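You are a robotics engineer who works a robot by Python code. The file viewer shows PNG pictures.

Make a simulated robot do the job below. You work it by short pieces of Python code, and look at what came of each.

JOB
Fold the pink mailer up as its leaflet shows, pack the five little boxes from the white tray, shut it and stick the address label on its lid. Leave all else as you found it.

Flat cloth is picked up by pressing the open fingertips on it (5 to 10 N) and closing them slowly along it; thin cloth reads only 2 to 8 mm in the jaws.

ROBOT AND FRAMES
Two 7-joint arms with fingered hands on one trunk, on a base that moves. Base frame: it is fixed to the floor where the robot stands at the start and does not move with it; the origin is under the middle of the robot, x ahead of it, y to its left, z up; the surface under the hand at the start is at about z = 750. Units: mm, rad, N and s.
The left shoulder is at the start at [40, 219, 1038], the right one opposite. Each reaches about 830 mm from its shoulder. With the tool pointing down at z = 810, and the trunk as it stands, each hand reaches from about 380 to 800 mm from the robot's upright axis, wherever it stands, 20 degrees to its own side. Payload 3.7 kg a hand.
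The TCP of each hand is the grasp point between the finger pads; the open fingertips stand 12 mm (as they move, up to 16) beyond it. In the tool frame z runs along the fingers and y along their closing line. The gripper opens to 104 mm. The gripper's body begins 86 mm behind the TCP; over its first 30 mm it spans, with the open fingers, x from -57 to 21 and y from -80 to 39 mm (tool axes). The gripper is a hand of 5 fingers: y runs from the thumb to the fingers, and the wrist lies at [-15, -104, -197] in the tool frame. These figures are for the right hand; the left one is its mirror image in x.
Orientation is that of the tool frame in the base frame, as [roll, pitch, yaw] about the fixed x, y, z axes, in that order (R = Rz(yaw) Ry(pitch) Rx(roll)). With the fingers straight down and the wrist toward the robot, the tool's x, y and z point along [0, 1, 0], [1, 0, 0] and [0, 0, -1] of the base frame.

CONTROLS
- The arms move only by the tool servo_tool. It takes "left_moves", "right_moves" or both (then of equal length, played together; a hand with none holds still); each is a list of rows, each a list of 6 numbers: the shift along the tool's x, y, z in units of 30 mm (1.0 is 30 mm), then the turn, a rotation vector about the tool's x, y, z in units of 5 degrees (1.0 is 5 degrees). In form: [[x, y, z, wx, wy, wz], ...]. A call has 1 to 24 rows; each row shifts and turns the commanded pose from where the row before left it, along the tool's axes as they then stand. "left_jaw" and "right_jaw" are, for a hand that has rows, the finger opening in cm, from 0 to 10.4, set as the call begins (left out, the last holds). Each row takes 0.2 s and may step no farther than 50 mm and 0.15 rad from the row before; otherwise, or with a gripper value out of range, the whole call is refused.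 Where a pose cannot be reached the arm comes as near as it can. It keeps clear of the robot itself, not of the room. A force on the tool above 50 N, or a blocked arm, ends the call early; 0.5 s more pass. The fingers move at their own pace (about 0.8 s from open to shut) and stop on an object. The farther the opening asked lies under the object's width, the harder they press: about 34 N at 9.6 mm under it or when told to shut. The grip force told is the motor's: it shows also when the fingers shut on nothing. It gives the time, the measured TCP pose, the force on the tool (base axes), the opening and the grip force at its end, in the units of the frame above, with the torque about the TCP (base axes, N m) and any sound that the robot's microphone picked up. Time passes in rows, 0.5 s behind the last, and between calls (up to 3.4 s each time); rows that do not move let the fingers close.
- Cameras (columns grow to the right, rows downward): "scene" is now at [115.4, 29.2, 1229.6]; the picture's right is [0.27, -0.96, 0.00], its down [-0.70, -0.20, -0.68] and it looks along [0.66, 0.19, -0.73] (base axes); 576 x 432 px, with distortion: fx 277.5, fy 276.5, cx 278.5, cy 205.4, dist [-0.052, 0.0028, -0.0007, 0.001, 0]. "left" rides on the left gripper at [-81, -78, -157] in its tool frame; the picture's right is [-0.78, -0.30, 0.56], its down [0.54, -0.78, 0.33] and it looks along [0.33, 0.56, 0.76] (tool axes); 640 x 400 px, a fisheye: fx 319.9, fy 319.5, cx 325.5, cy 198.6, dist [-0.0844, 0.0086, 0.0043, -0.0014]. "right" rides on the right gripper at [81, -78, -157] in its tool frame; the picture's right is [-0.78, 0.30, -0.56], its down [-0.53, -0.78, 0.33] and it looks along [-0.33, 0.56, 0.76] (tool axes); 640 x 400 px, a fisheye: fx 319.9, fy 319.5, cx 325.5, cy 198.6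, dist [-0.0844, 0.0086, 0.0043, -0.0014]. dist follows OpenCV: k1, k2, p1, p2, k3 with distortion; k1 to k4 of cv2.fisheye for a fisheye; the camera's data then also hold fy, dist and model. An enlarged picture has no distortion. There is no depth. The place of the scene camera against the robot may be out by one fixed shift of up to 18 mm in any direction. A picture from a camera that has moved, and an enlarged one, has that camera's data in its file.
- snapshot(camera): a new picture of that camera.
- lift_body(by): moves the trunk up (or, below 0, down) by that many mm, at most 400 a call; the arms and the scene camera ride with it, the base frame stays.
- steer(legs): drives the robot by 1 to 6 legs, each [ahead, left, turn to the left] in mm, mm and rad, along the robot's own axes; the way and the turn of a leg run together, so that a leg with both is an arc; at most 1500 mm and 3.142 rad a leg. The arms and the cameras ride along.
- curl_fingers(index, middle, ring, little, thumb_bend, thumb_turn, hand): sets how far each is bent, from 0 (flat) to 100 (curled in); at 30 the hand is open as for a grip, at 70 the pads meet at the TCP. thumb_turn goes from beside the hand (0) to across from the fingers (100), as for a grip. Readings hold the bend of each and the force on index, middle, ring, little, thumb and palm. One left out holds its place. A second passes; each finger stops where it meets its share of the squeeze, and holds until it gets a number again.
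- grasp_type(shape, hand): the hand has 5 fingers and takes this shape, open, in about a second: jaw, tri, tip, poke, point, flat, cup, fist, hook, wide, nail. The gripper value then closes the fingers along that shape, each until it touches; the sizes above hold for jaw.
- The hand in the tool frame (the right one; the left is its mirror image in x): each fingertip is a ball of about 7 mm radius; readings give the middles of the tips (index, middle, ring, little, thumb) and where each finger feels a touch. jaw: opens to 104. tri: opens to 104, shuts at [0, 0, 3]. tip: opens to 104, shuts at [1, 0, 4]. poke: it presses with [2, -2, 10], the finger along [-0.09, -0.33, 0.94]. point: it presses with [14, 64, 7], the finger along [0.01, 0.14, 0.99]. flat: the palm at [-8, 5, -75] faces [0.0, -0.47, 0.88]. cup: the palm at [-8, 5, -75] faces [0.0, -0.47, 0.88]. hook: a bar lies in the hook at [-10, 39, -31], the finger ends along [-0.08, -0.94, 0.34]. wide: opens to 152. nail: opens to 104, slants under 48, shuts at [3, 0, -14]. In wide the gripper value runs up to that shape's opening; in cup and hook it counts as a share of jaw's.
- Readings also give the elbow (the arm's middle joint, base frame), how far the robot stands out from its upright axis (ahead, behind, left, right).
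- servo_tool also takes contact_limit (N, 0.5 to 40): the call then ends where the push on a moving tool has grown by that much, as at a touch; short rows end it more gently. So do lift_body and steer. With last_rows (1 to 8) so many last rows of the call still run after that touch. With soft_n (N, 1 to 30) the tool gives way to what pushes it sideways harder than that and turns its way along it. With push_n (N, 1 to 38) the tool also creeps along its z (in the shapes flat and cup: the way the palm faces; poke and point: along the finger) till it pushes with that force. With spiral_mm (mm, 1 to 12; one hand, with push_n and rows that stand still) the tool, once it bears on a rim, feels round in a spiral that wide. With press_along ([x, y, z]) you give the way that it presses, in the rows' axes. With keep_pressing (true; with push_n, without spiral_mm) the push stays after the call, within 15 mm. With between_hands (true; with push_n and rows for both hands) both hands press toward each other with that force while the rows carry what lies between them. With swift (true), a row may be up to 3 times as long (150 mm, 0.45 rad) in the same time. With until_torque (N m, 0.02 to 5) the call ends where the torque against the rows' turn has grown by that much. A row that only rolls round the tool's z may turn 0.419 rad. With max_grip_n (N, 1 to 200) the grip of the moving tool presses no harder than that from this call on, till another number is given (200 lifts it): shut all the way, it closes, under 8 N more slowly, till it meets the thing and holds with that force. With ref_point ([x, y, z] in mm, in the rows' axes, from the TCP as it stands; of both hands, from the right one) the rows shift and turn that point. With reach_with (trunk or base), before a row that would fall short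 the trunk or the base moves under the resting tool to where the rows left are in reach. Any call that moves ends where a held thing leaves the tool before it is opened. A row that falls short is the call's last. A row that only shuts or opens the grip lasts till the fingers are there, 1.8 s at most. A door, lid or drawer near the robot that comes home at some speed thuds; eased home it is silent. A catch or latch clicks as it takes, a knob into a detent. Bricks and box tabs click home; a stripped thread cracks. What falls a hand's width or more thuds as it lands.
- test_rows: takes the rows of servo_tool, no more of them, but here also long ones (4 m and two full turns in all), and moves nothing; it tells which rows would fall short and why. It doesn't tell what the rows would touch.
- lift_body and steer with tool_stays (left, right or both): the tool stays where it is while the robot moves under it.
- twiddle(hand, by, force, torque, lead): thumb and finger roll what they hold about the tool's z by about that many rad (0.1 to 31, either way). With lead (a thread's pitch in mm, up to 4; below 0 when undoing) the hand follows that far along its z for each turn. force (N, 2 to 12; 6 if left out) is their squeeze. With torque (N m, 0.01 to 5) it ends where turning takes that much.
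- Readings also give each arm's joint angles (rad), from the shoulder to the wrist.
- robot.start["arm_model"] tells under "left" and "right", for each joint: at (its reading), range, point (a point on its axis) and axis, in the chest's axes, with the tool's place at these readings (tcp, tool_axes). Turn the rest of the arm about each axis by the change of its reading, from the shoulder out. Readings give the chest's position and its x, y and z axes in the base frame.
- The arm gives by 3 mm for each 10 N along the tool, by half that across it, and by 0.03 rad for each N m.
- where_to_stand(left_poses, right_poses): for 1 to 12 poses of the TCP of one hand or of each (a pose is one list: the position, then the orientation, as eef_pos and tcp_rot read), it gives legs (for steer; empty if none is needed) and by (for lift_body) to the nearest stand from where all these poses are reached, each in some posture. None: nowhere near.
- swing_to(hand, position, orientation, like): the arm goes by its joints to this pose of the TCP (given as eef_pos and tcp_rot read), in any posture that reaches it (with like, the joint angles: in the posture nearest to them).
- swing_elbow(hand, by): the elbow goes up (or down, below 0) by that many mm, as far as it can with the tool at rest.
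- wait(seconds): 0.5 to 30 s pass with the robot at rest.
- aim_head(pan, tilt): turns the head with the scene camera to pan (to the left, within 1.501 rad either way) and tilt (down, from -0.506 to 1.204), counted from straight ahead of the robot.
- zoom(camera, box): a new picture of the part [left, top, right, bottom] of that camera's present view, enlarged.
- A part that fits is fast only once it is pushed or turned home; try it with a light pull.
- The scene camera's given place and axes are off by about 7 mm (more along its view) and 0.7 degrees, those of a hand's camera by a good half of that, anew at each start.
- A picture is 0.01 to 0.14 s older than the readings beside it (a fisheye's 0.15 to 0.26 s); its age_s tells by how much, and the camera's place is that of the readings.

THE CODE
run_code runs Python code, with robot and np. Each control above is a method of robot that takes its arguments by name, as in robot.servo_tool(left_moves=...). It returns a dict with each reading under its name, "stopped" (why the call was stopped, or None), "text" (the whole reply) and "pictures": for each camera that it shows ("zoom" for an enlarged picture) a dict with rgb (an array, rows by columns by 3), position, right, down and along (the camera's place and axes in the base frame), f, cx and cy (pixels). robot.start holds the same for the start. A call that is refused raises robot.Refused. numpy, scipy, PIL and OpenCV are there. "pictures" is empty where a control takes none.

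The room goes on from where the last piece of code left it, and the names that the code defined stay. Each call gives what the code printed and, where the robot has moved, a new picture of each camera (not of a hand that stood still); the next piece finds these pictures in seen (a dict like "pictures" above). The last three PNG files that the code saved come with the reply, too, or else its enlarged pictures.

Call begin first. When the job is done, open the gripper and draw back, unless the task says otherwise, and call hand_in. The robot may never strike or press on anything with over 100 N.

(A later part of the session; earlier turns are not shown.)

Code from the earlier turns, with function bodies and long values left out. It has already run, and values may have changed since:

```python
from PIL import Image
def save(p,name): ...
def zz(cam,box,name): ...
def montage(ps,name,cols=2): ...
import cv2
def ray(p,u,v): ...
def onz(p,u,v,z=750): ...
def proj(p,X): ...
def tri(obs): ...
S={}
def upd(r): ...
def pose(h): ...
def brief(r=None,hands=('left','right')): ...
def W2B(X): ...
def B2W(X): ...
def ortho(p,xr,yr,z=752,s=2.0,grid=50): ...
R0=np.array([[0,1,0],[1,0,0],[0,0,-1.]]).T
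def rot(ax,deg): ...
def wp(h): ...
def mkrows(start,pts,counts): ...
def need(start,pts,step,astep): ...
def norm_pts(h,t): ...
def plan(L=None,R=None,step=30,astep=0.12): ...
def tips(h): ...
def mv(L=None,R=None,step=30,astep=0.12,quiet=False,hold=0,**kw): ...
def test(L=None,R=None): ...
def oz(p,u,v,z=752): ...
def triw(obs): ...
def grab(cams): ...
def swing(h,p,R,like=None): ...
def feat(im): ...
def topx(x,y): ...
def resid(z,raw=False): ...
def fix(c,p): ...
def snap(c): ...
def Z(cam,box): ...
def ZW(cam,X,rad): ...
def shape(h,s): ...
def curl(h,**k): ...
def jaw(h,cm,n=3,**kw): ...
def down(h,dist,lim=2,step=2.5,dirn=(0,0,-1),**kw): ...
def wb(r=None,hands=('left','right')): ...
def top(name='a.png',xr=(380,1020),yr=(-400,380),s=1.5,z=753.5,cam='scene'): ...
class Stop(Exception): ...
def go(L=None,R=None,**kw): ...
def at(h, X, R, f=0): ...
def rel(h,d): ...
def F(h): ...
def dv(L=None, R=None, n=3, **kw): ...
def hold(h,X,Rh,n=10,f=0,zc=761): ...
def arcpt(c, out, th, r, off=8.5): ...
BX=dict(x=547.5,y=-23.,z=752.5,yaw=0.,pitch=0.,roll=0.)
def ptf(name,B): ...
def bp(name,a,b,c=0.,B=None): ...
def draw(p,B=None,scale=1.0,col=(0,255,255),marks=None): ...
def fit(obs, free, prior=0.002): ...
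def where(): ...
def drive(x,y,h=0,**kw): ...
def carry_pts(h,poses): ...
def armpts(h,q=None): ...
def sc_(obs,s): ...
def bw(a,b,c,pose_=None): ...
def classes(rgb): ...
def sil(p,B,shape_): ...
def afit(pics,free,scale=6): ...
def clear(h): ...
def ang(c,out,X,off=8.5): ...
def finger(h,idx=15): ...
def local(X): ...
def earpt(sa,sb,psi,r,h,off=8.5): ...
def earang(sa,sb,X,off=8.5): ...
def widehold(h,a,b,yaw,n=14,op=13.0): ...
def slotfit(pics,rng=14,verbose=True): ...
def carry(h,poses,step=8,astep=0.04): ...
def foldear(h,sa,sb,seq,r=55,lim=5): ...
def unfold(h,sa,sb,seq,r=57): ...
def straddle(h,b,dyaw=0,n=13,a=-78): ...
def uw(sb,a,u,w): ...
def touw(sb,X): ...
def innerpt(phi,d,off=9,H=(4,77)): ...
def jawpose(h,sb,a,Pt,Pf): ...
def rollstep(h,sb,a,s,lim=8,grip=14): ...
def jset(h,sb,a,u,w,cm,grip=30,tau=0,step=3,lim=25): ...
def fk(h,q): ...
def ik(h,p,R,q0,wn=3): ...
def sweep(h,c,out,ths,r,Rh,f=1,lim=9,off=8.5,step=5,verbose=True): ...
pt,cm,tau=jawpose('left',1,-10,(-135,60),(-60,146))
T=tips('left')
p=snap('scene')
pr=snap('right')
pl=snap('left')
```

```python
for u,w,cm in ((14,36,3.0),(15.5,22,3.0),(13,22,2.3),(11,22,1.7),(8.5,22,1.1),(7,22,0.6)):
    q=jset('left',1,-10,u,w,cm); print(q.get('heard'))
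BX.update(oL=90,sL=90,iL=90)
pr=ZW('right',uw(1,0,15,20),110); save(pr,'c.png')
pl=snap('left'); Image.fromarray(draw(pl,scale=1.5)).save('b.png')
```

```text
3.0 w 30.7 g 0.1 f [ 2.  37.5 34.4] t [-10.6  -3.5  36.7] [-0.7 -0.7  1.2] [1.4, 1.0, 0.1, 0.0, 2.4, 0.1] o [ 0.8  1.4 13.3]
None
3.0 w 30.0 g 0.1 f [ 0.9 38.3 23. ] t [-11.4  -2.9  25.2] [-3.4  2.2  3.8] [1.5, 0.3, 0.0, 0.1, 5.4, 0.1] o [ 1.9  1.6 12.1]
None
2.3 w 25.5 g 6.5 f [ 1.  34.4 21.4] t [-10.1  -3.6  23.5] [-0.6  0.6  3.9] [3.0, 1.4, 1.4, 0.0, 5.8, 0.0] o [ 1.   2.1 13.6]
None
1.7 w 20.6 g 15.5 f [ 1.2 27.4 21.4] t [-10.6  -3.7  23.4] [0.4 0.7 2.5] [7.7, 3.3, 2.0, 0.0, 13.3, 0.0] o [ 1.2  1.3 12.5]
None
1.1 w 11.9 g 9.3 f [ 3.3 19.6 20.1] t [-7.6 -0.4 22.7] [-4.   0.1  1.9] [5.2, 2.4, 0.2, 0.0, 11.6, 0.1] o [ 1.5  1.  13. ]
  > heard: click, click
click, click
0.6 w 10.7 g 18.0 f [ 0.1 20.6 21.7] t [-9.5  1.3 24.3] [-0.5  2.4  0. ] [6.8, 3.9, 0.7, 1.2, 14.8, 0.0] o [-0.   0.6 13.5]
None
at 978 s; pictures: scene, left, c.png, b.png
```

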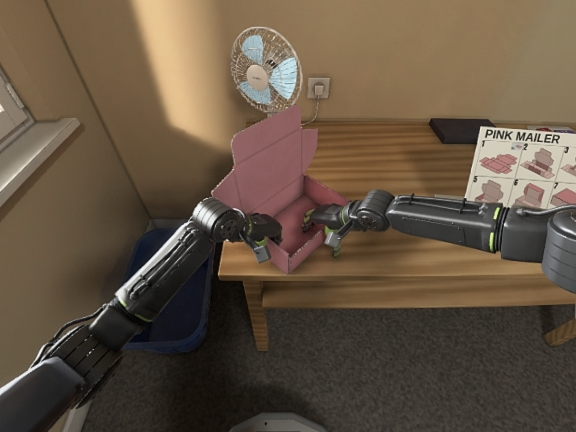

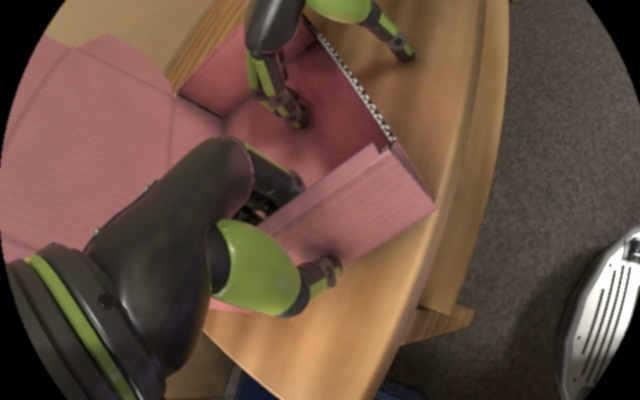

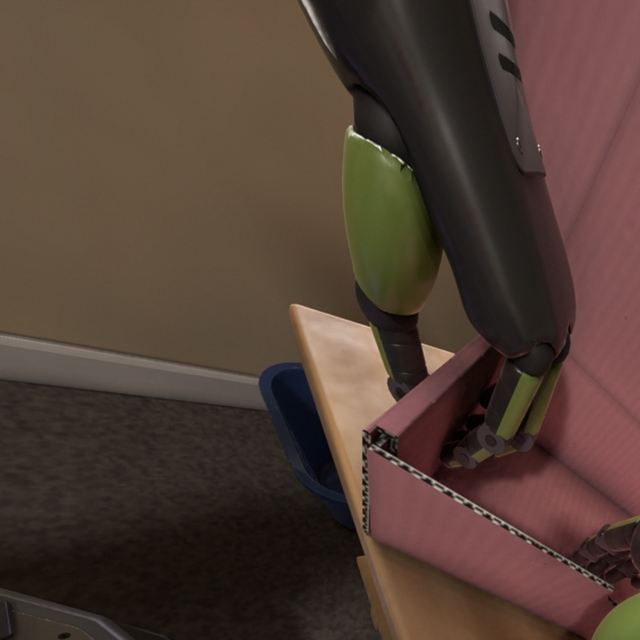

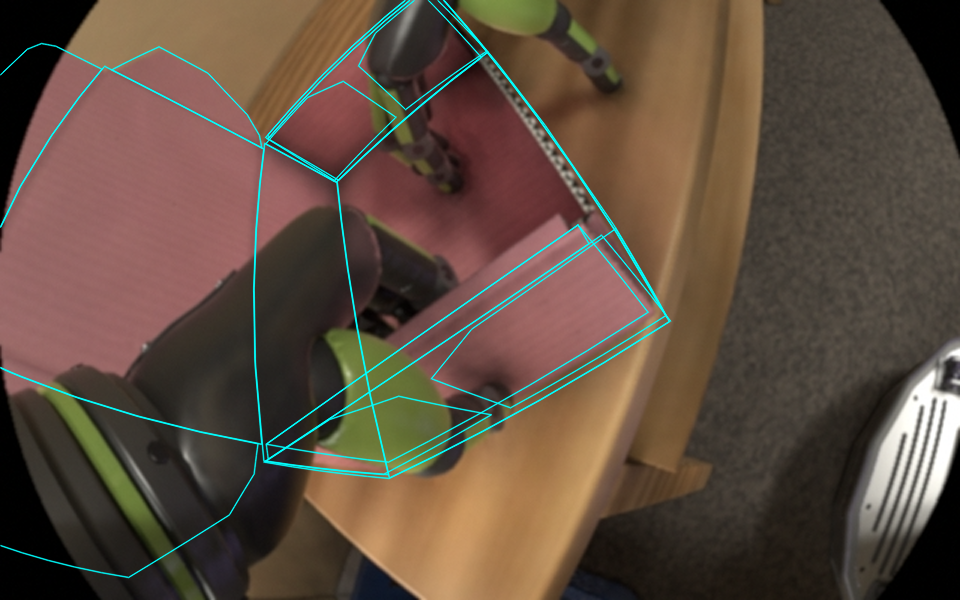

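```python
for u,w,cm in ((9.5,22,1.3),(10.5,22,2.0),(12,22,3.5)):
    q=jset('left',1,-10,u,w,cm); print(q.get('heard'))
p,R=wp('left'); q=go(L=(p+[0,0,90],R),step=10,contact_limit=6); print(q.get('heard'))
p,R=wp('left'); q=go(L=(p+rot('z',BX['yaw'])@[-20,60,20],R),step=15,contact_limit=6); print(q.get('heard'))
pr=ZW('right',uw(1,0,15,20),110); save(pr,'c.png')
p=snap('scene'); pl=snap('left'); afit([p,pl,snap('right')],['x','y','yaw','lid'])
Image.fromarray(draw(p,scale=2)).save('a.png'); Image.fromarray(draw(pl,scale=1.5)).save('b.png')
```

```text
1.3 w 11.8 g 0.1 f [-1.2 22.1 21.6] t [-9.6 -0.5 22.9] [ 0.6  1.7 -0.2] [0.8, 0.6, 0.1, 0.0, 2.6, 0.1] o [-0.5  0.1 12.8]
None
2.0 w 20.3 g 0.0 f [-0.7 26.5 21.9] t [-10.6  -0.2  23.7] [-0.9  2.1  0.1] [0.0, 0.1, 0.0, 0.0, 2.0, 0.0] o [-0.6 -0.1 13.2]
None
3.5 w 35.2 g 0.1 f [-0.6 36.7 22.7] t [-11.  -14.2  23.9] [ 0.4  0.4 -0.3] [0.0, 0.0, 0.1, 0.0, 0.0, 0.0] o [-0.2 -0.9 14.3]
None
None
None
{'x': 578.6, 'y': 63.1, 'yaw': 46.6, 'lid': 0.5} cost 23941
at 989 s; pictures: scene, left, c.png, a.png, b.png
```

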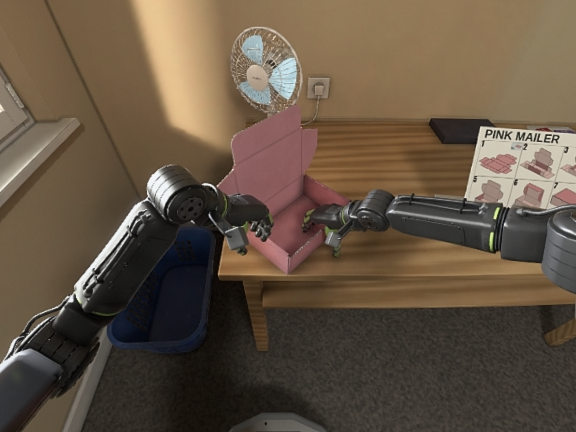

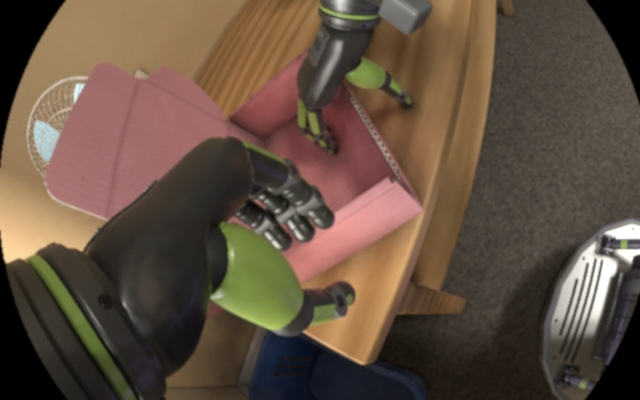

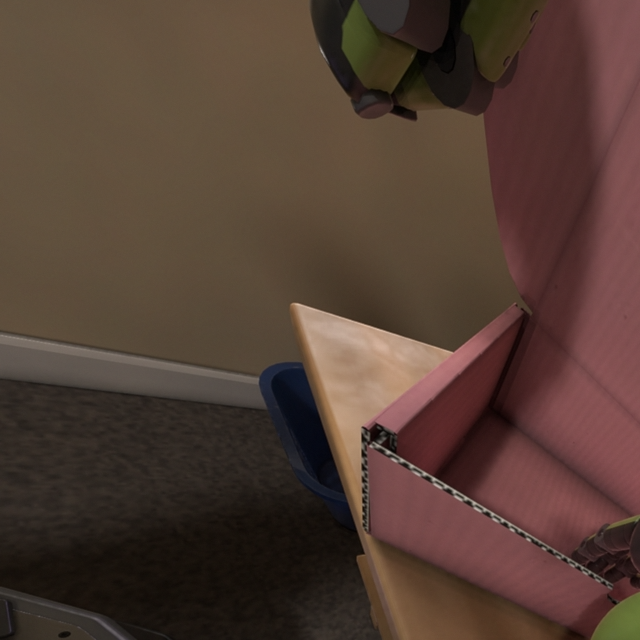

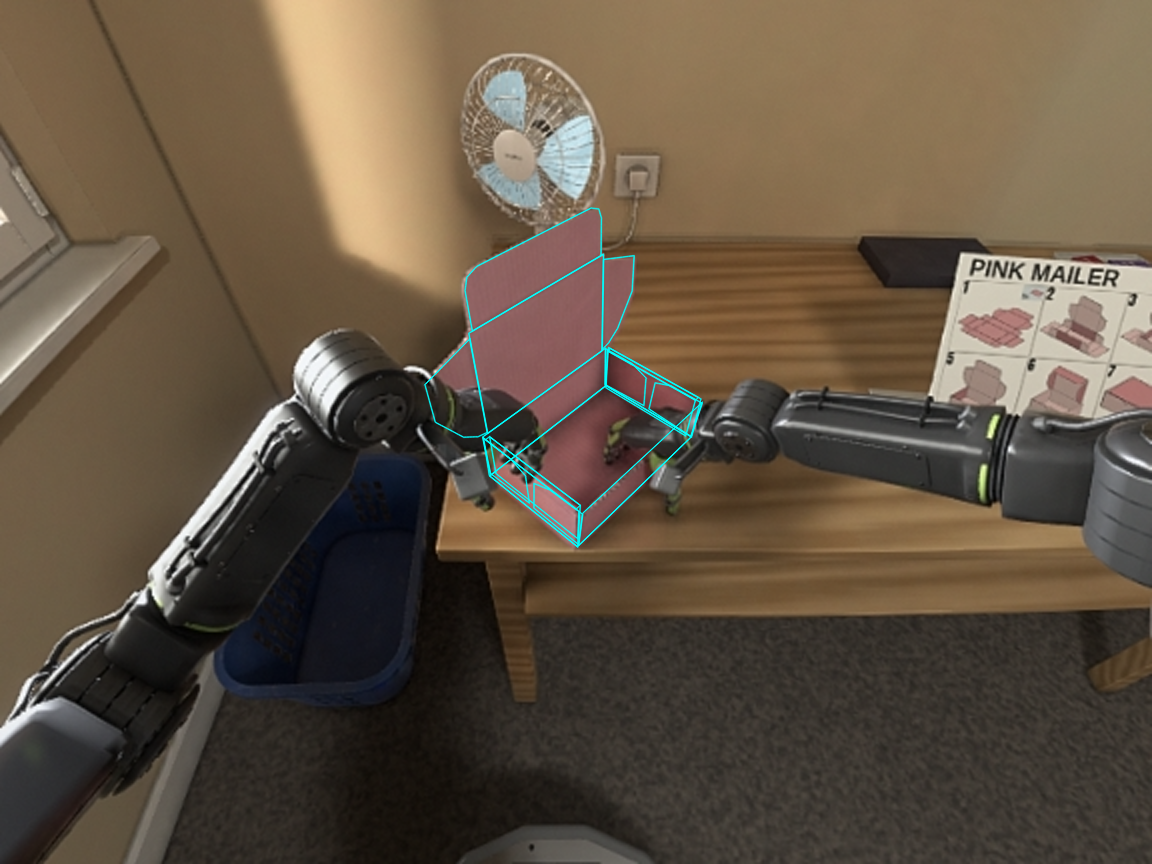

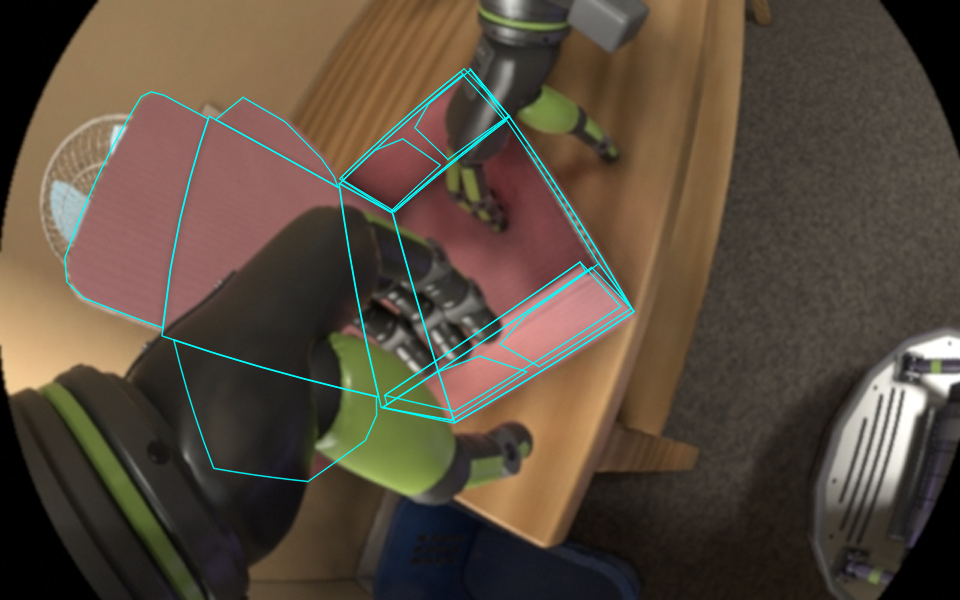

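```python
p,R=wp('left'); go(L=(np.array([380,300,900.]),rot('z',-20)@R0),step=20,astep=0.1)
p,R=wp('right'); go(R=(p+[0,0,12],R),step=4); p,R=wp('right'); go(R=(p+[0,0,110],R),step=15)
p=snap('scene'); pl=snap('left'); pr=snap('right'); BX.update(F=89,B=89)
afit([p,pl,pr],['x','y','yaw','lid','F','B'])
Image.fromarray(draw(p,scale=2)).save('a.png'); Image.fromarray(draw(pl,scale=1.5)).save('b.png'); Image.fromarray(draw(pr,scale=1.5)).save('c.png')
print(wp('right')[0],clear('right'),clear('left'))
```

```text
{'x': 582.3, 'y': 65.3, 'yaw': 46.8, 'lid': -0.2, 'F': 93.8, 'B': 87.2} cost 14381
[525.879   0.909 874.   ] {'leaf': 265, 'fan': 297, 'sill': 795, 'elbow': [261.0, -288.0, 1143.0]} {'leaf': 662, 'fan': 443, 'sill': 258, 'elbow': [117.0, 516.0, 927.0]}
at 994 s; pictures: scene, right, left, a.png, b.png, c.png
```

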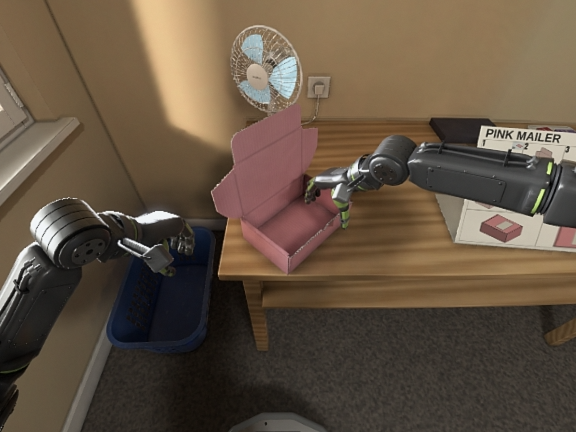

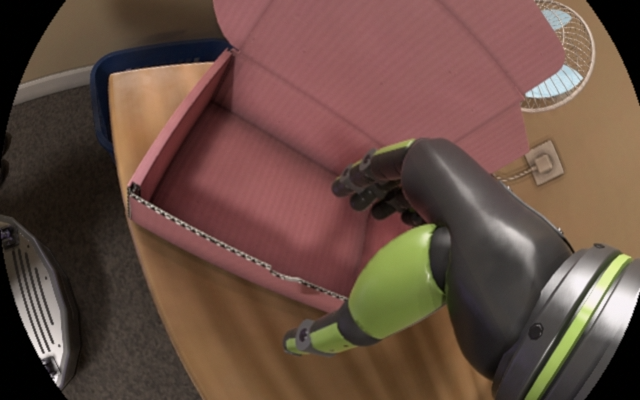

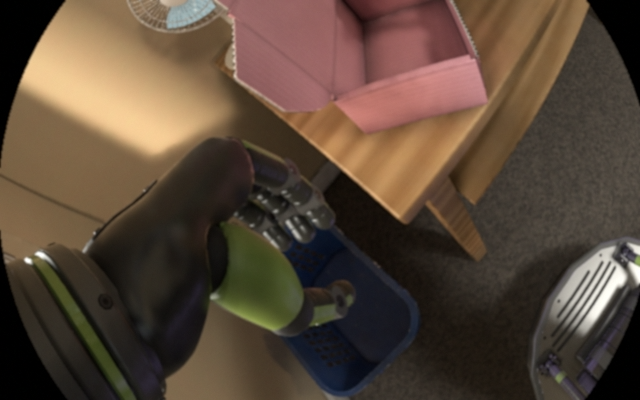

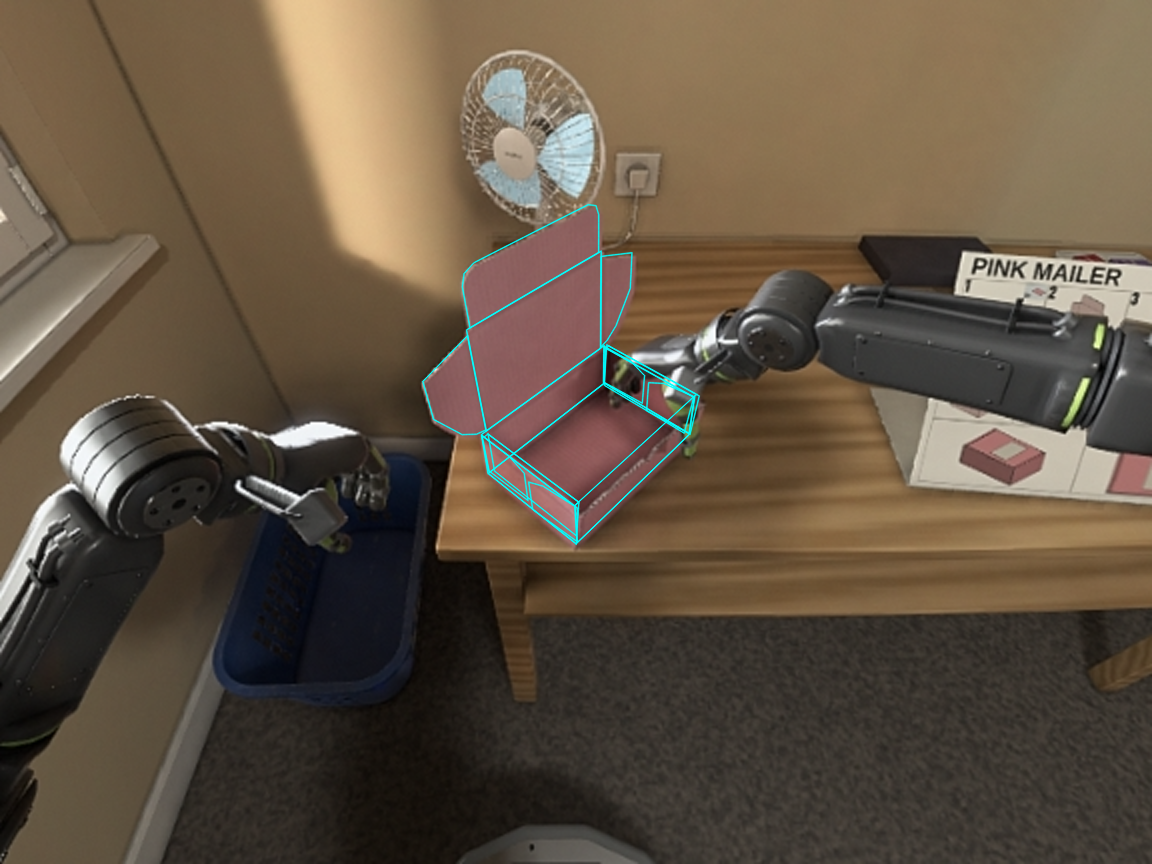

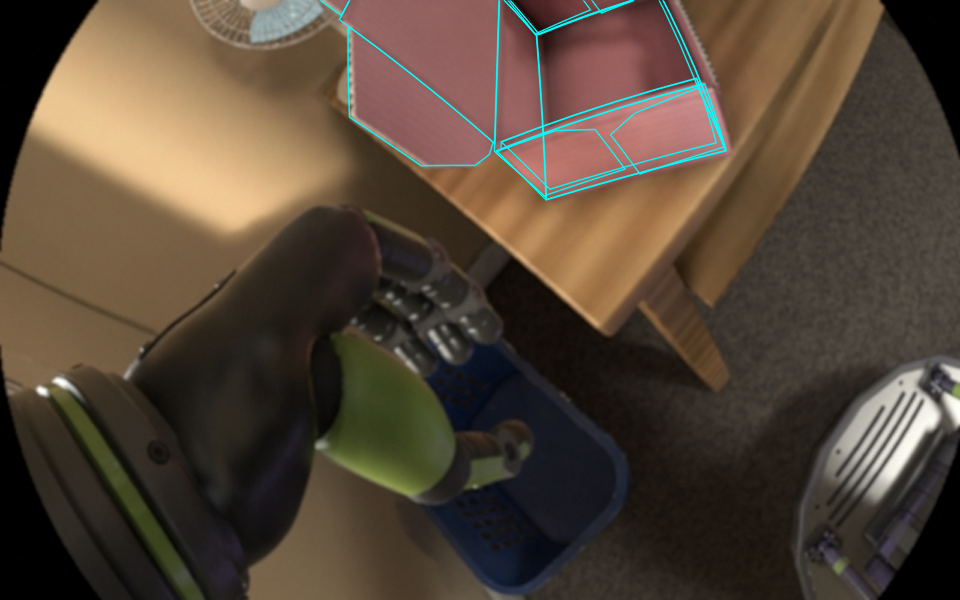

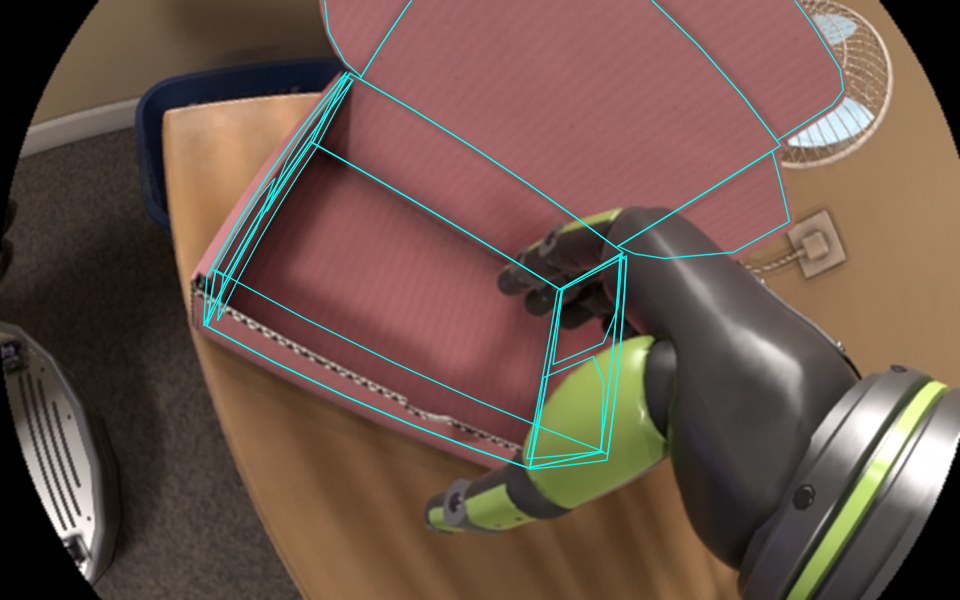

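```python
BX.update(x=575,y=62,yaw=46.3,F=88,B=89,lid=0)
obs=sc_([(pr,195,285,'F',-154,120),(pr,193,328,'base',-79.5,122),(pr,313,147,'base',78,113),(pr,352,75,'B',154,114),(pr,790,222,'dR',280,-178),(pr,780,146,'lid',309.5,-110),(pl,548,200,'base',79.5,123),(pl,732,154,'base',-79.5,123)],1.5)+sc_([(p,578,548,'base',-80,123),(p,420,386,'dL',280,178),(p,635,259,'dR',280,-178)],2)
fit(obs,['x','y','yaw','F','B','lid'])
Image.fromarray(draw(p,scale=2)).save('a.png'); Image.fromarray(draw(pl,scale=1.5)).save('b.png'); Image.fromarray(draw(pr,scale=1.5)).save('c.png')
```

```text
{'x': 575.6, 'y': 64.5, 'yaw': 46.4, 'F': 88.5, 'B': 84.0, 'lid': 5.4} res [0.4 1.1 1.9 0.3 2.9 1.2 3.1 0.7 3.3 2.6 5.2]
at 994 s; pictures: a.png, b.png, c.png
```

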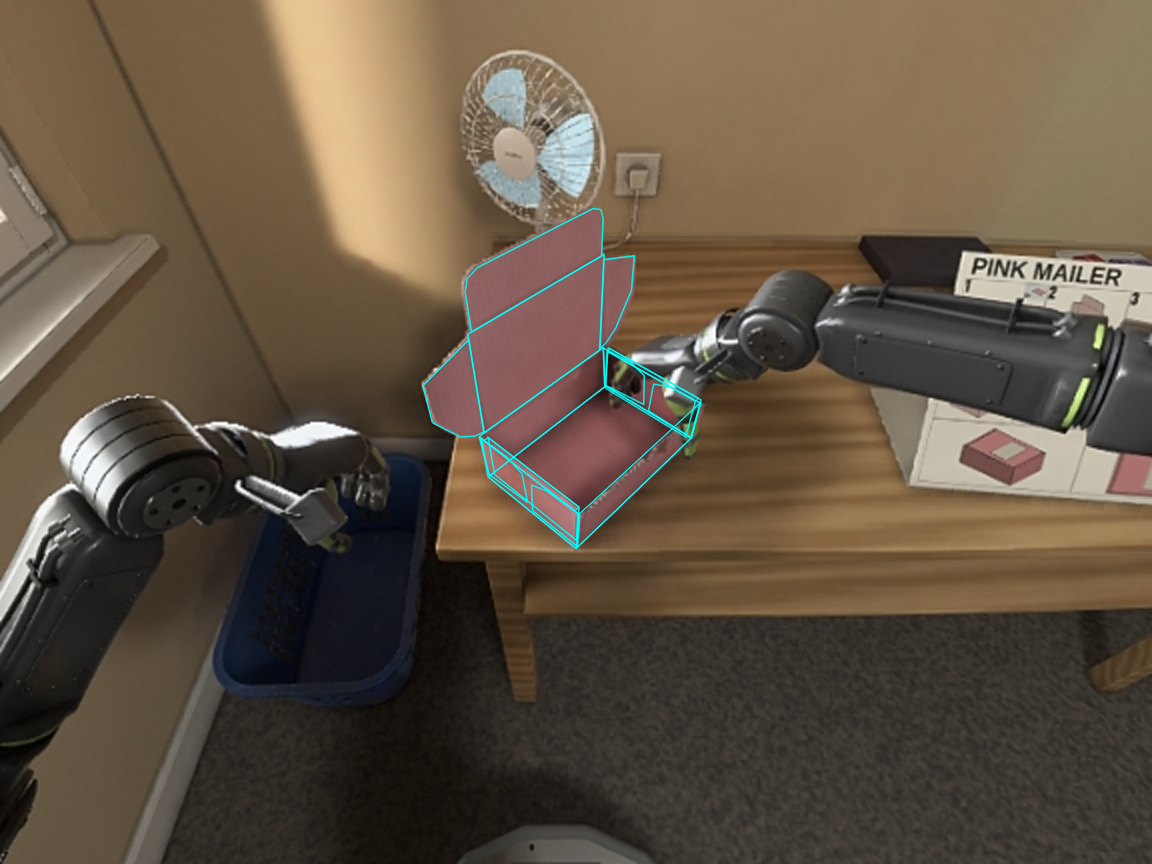

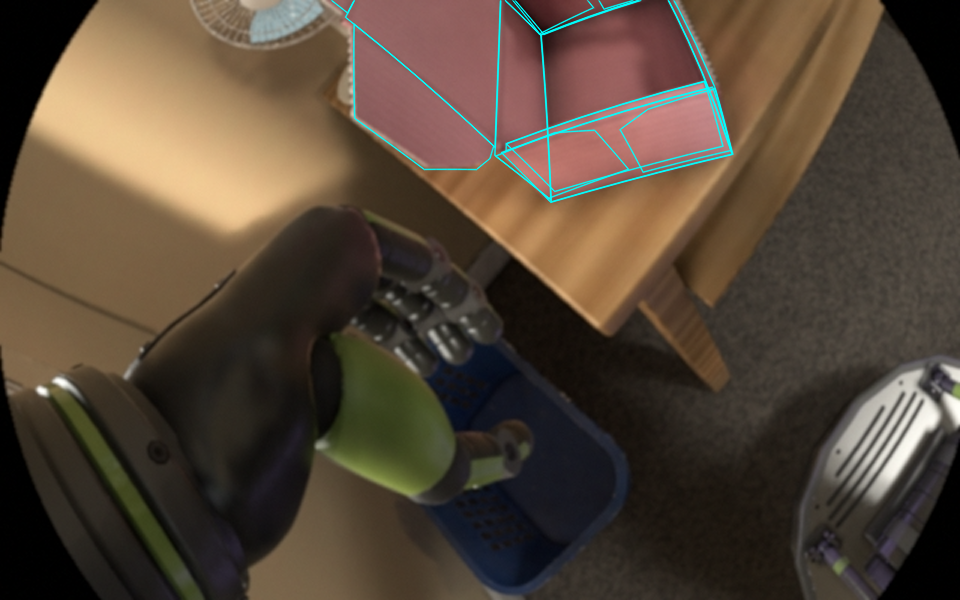

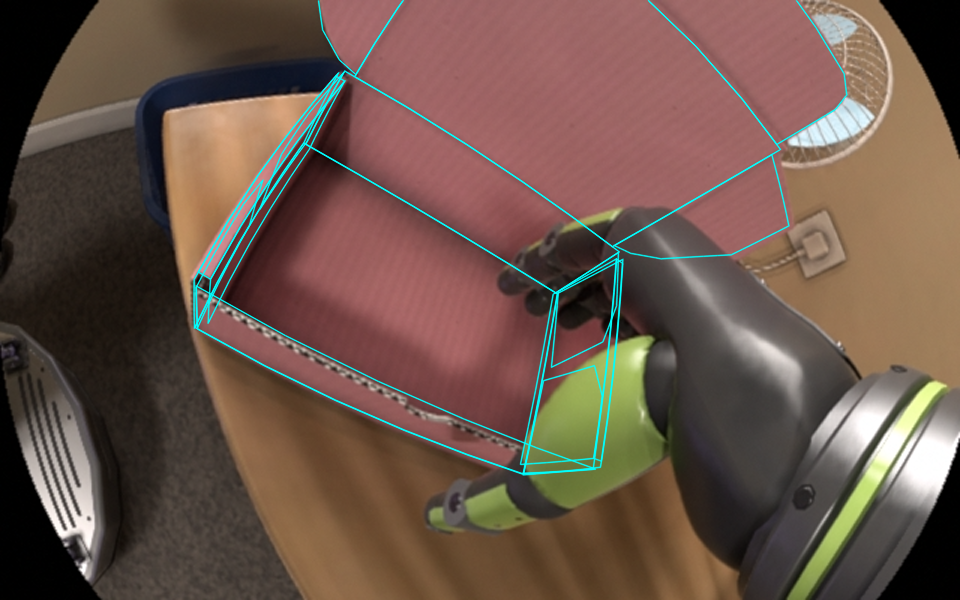

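```python
BX.update(B=88,lid=0)
shape('right','tri'); jaw('right',4.0)
Rh=rot('z',BX['yaw'])@R0
go(R=(bw(-80,-25,115),Rh),step=15); go(R=(bw(-80,-25,45),Rh),step=10,contact_limit=4)
q=jaw('right',0,n=6,max_grip_n=12); print(S['right_width'],S['right_finger forces'],F('right'),local(tips('right')))
go(R=rel('right',[0,0,1.5]))
carry('right',[(578,63,35),(582,61,20),(586,60,6),(588,60,-4)])
p=snap('scene'); Image.fromarray(draw(p,scale=2)).save('a.png')
```

```text
1.3 [5.2, 4.7, 0.0, 0.0, 10.2, 0.1] [-0.148  1.131  0.5  ] [[-72.05  -18.4    42.161]
 [-71.784 -34.5    42.192]
 [-85.38  -51.439 108.876]
 [-85.982 -62.126 114.499]
 [-84.766 -26.473  42.323]]
(578, 63, 35) [ 0.3  0.9 -0.1] {'leaf': 255, 'fan': 310, 'sill': 788, 'elbow': [266.0, -276.0, 1108.0]}
(582, 61, 20) [-0.9 -0.3 -0.4] {'leaf': 277, 'fan': 320, 'sill': 747, 'elbow': [266.0, -270.0, 1093.0]}
(586, 60, 6) [ 1.1  0.4 -0.4] {'leaf': 287, 'fan': 325, 'sill': 706, 'elbow': [276.0, -247.0, 1081.0]}
(588, 60, -4) [-0.3 -1.1 -0.5] {'leaf': 287, 'fan': 326, 'sill': 679, 'elbow': [283.0, -226.0, 1071.0]}
at 1011 s; pictures: scene, right, a.png
```

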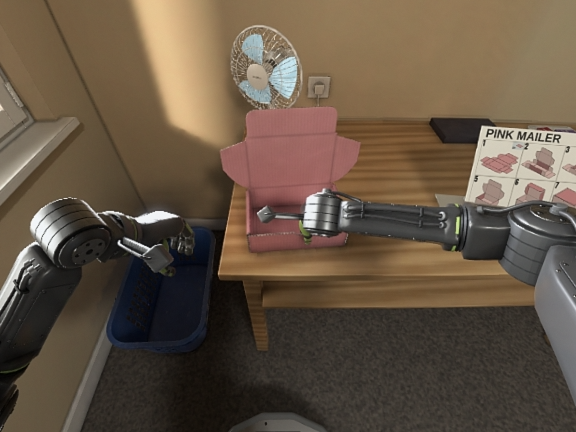

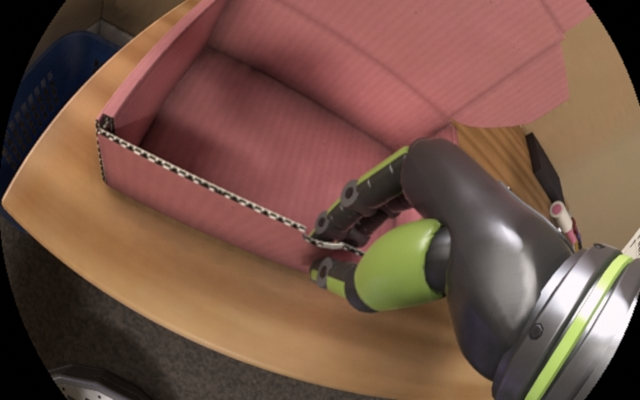

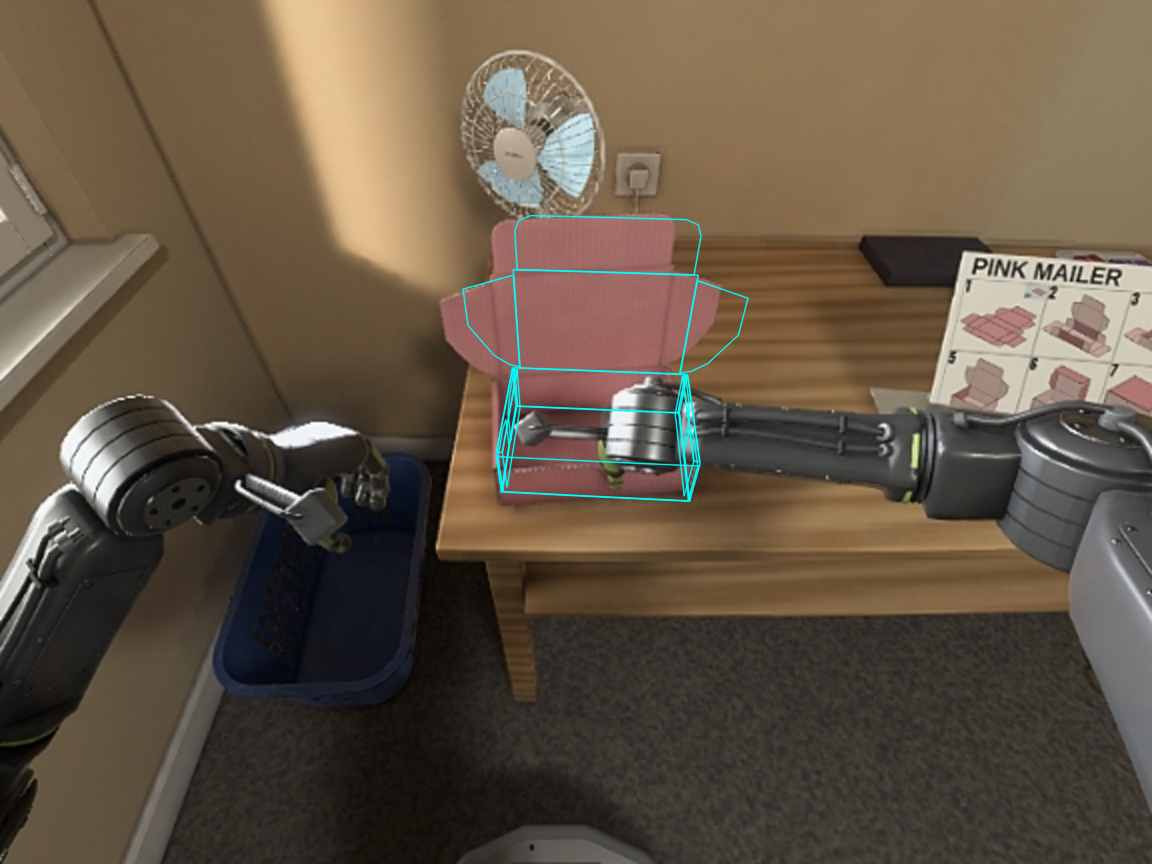

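```python
go(R=rel('right',[0,0,-1.5]))
jaw('right',4.0,n=4)
go(R=rel('right',[0,0,85]),step=12)
go(R=(np.array([400,-110,900.]),rot('z',10)@R0),step=20)
shape('right','jaw')
p=snap('scene'); pr=snap('right'); BX.update(x=580,y=78,yaw=3)
afit([p],['x','y','yaw'])
Image.fromarray(draw(p,scale=2)).save('a.png');Image.fromarray(draw(pr,scale=1.5)).save('b.png')
print(S['stands out'],S['trunk travel left (down, up)'],S['chest position'])
r=upd(robot.aim_head(pan=-0.9,tilt=0.55)); p2=snap('scene'); Image.fromarray(cv2.resize(p2['rgb'],None,fx=2,fy=2,interpolation=cv2.INTER_CUBIC)).save('c.png')
```

```text
{'x': 585.7, 'y': 72.5, 'yaw': 4.4} cost 1050
[516.0, 345.0, 472.0, 571.0] [-397.0, 75.0] [-150.1, 794.7, 1162.9]
at 1023 s; pictures: scene, right, a.png, b.png, c.png
```

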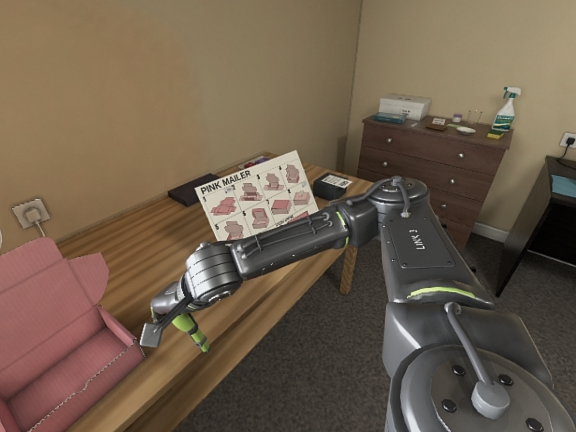

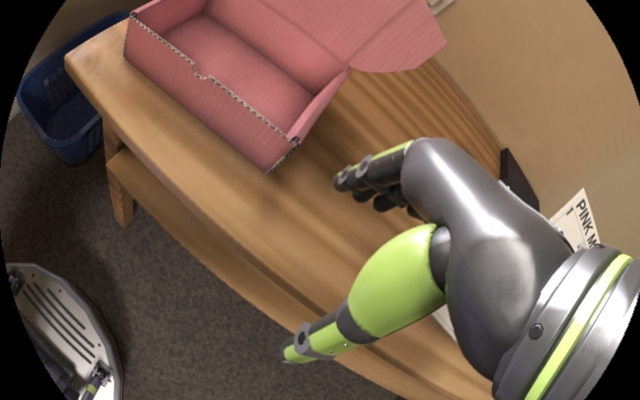

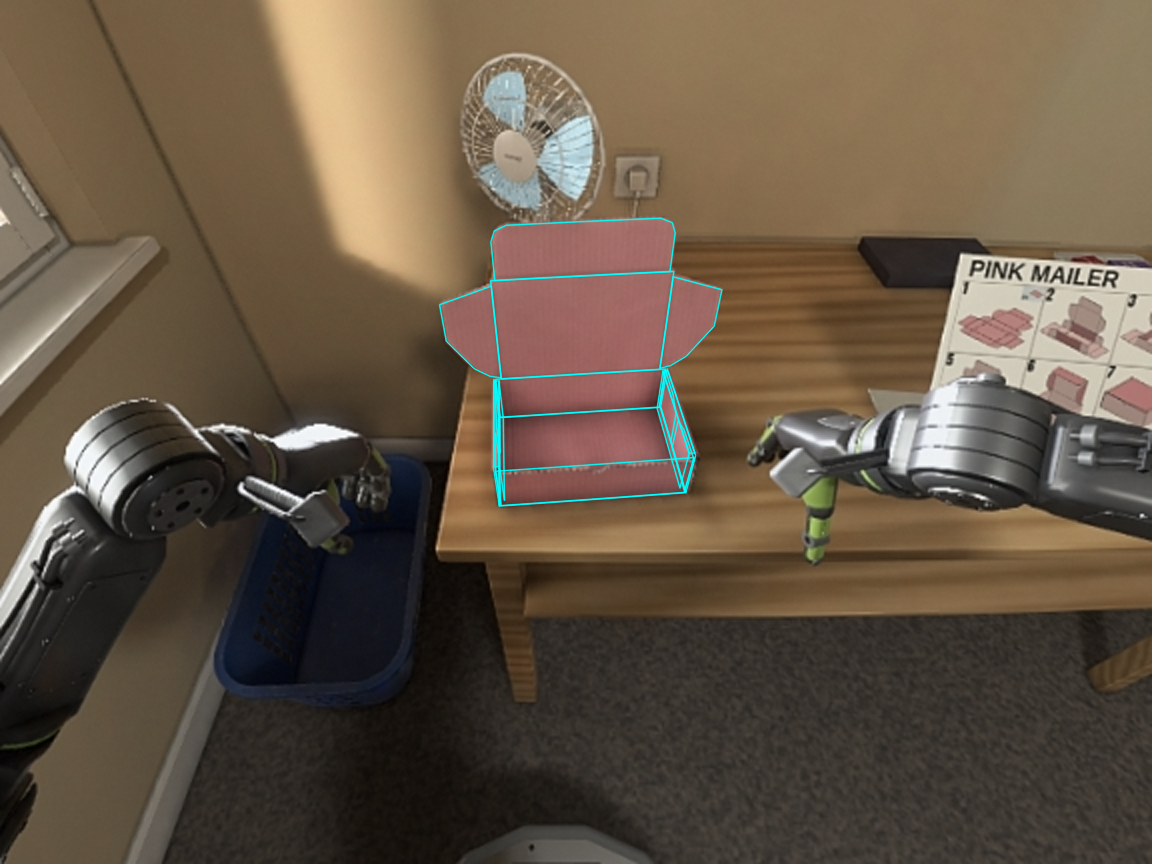

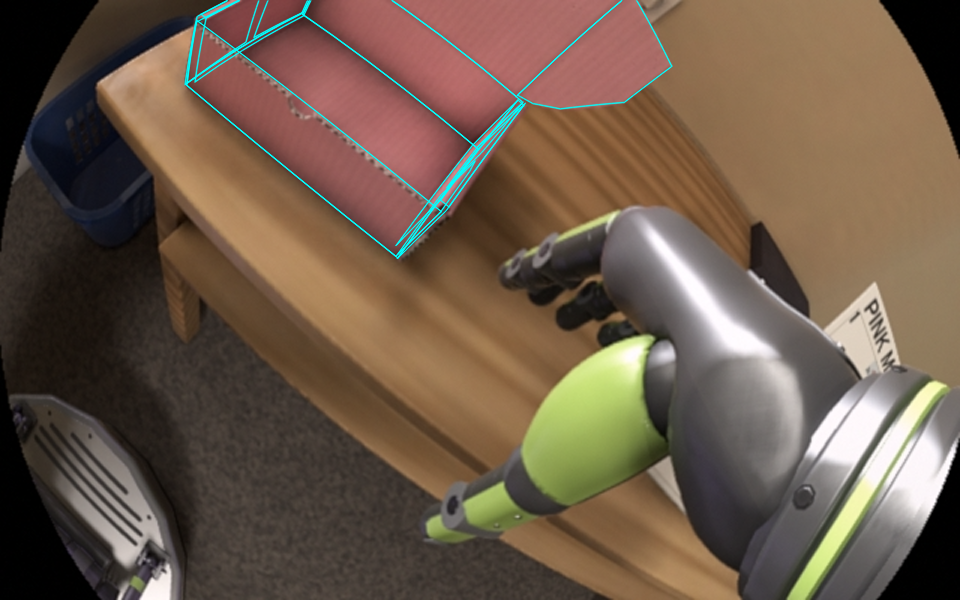

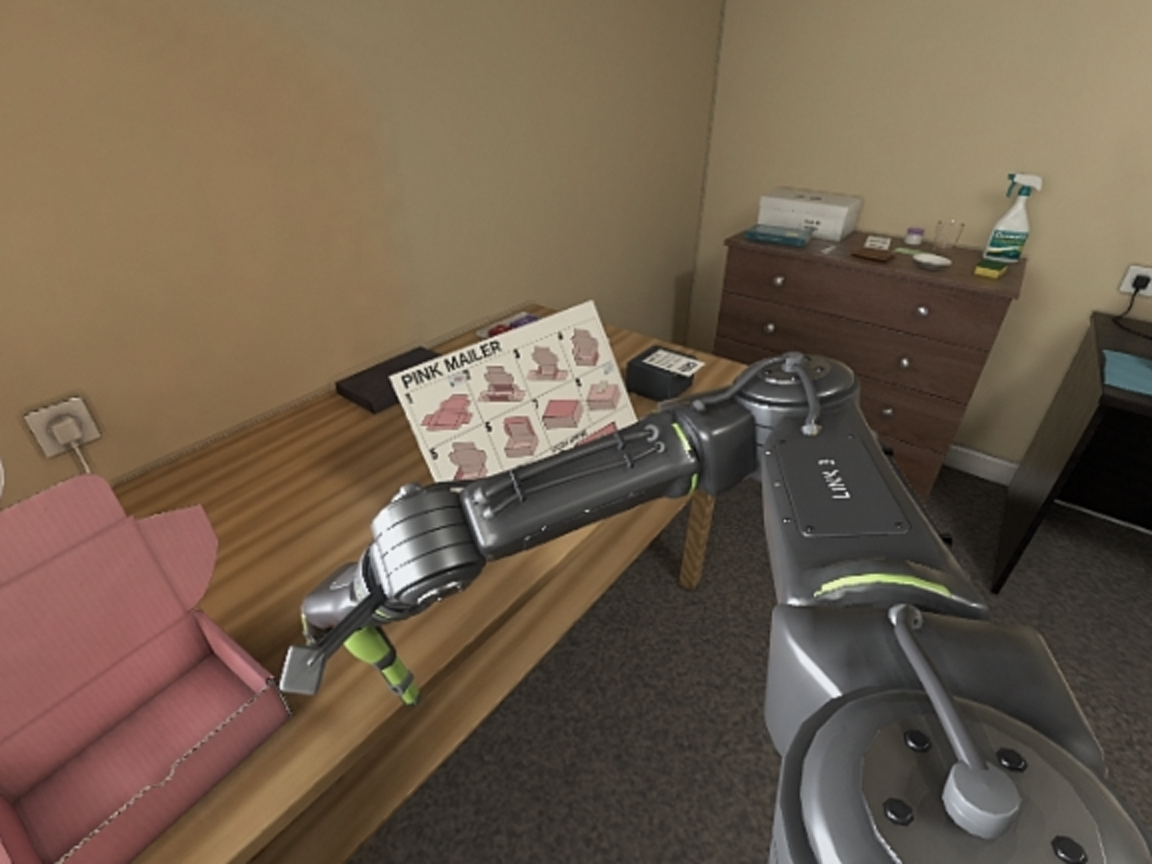

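```python
for n,(u,v) in dict(dresser=(930,497),desk=(995,590),desk2=(1150,530),tleg=(690,588)).items():
    print(n,np.round(oz(p2,u/2,v/2,0)))
r=upd(robot.aim_head(pan=-1.5,tilt=1.0)); p3=snap('scene'); Image.fromarray(cv2.resize(p3['rgb'],None,fx=2,fy=2,interpolation=cv2.INTER_CUBIC)).save('c.png')
print(where(), wp('left')[0], wp('right')[0])
```

```text
dresser [  -61. -2101.     0.]
desk [ -308. -1720.     0.]
desk2 [ -757. -2383.     0.]
tleg [  469. -1151.     0.]
[-38.58  112.671   0.009] [379.279 300.754 900.   ] [ 399.027 -110.319  900.7  ]
at 1026 s; pictures: scene, c.png
```

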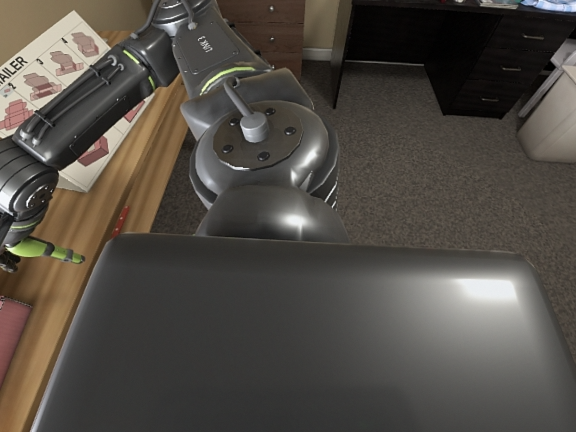

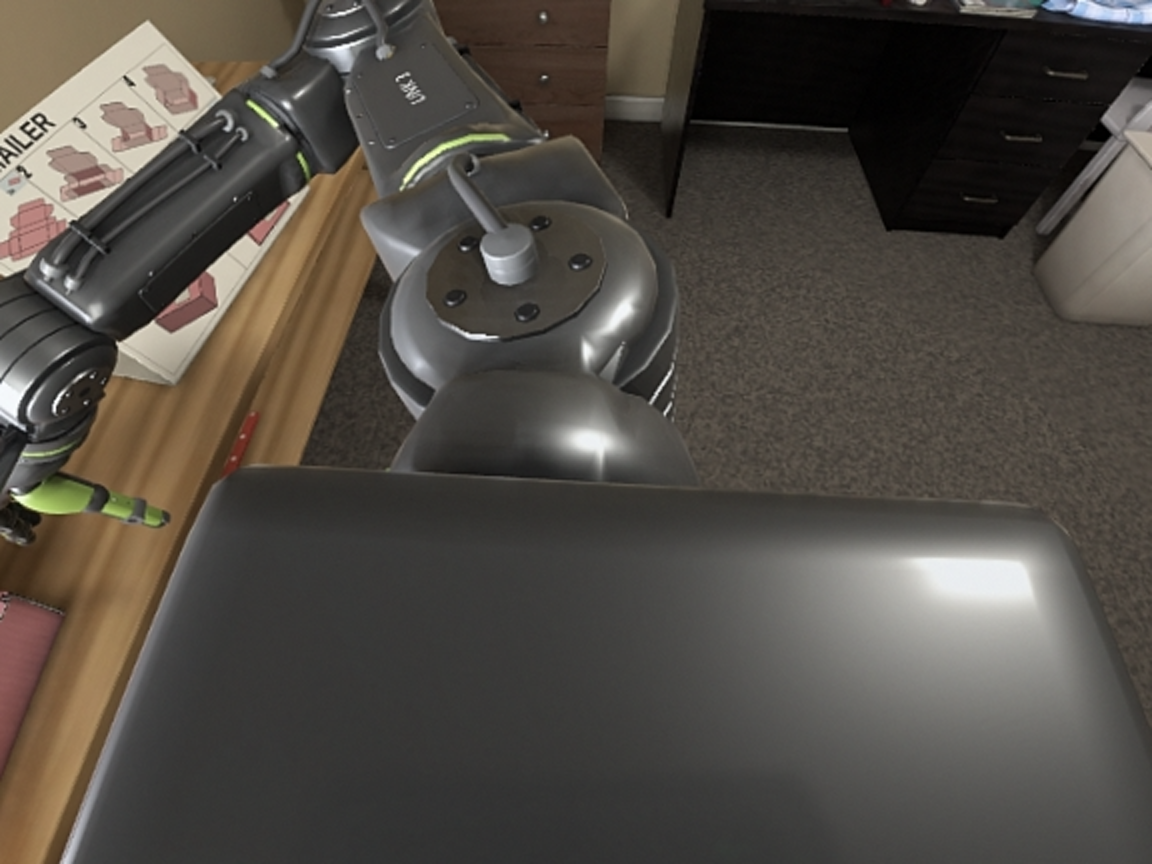

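```python
upd(robot.aim_head(pan=0,tilt=0.7))
drive(-60,-980,0)
p=snap('scene'); Image.fromarray(cv2.resize(p['rgb'],None,fx=2,fy=2,interpolation=cv2.INTER_CUBIC)).save('a.png')
pz=ZW('scene',(950,-1040,770),260); save(pz,'b.png')
```

```text
robot [ -71.613 -979.132   -0.003] [516.0, 345.0, 472.0, 572.0]
at 1037 s; pictures: scene, right, left, a.png, b.png
```

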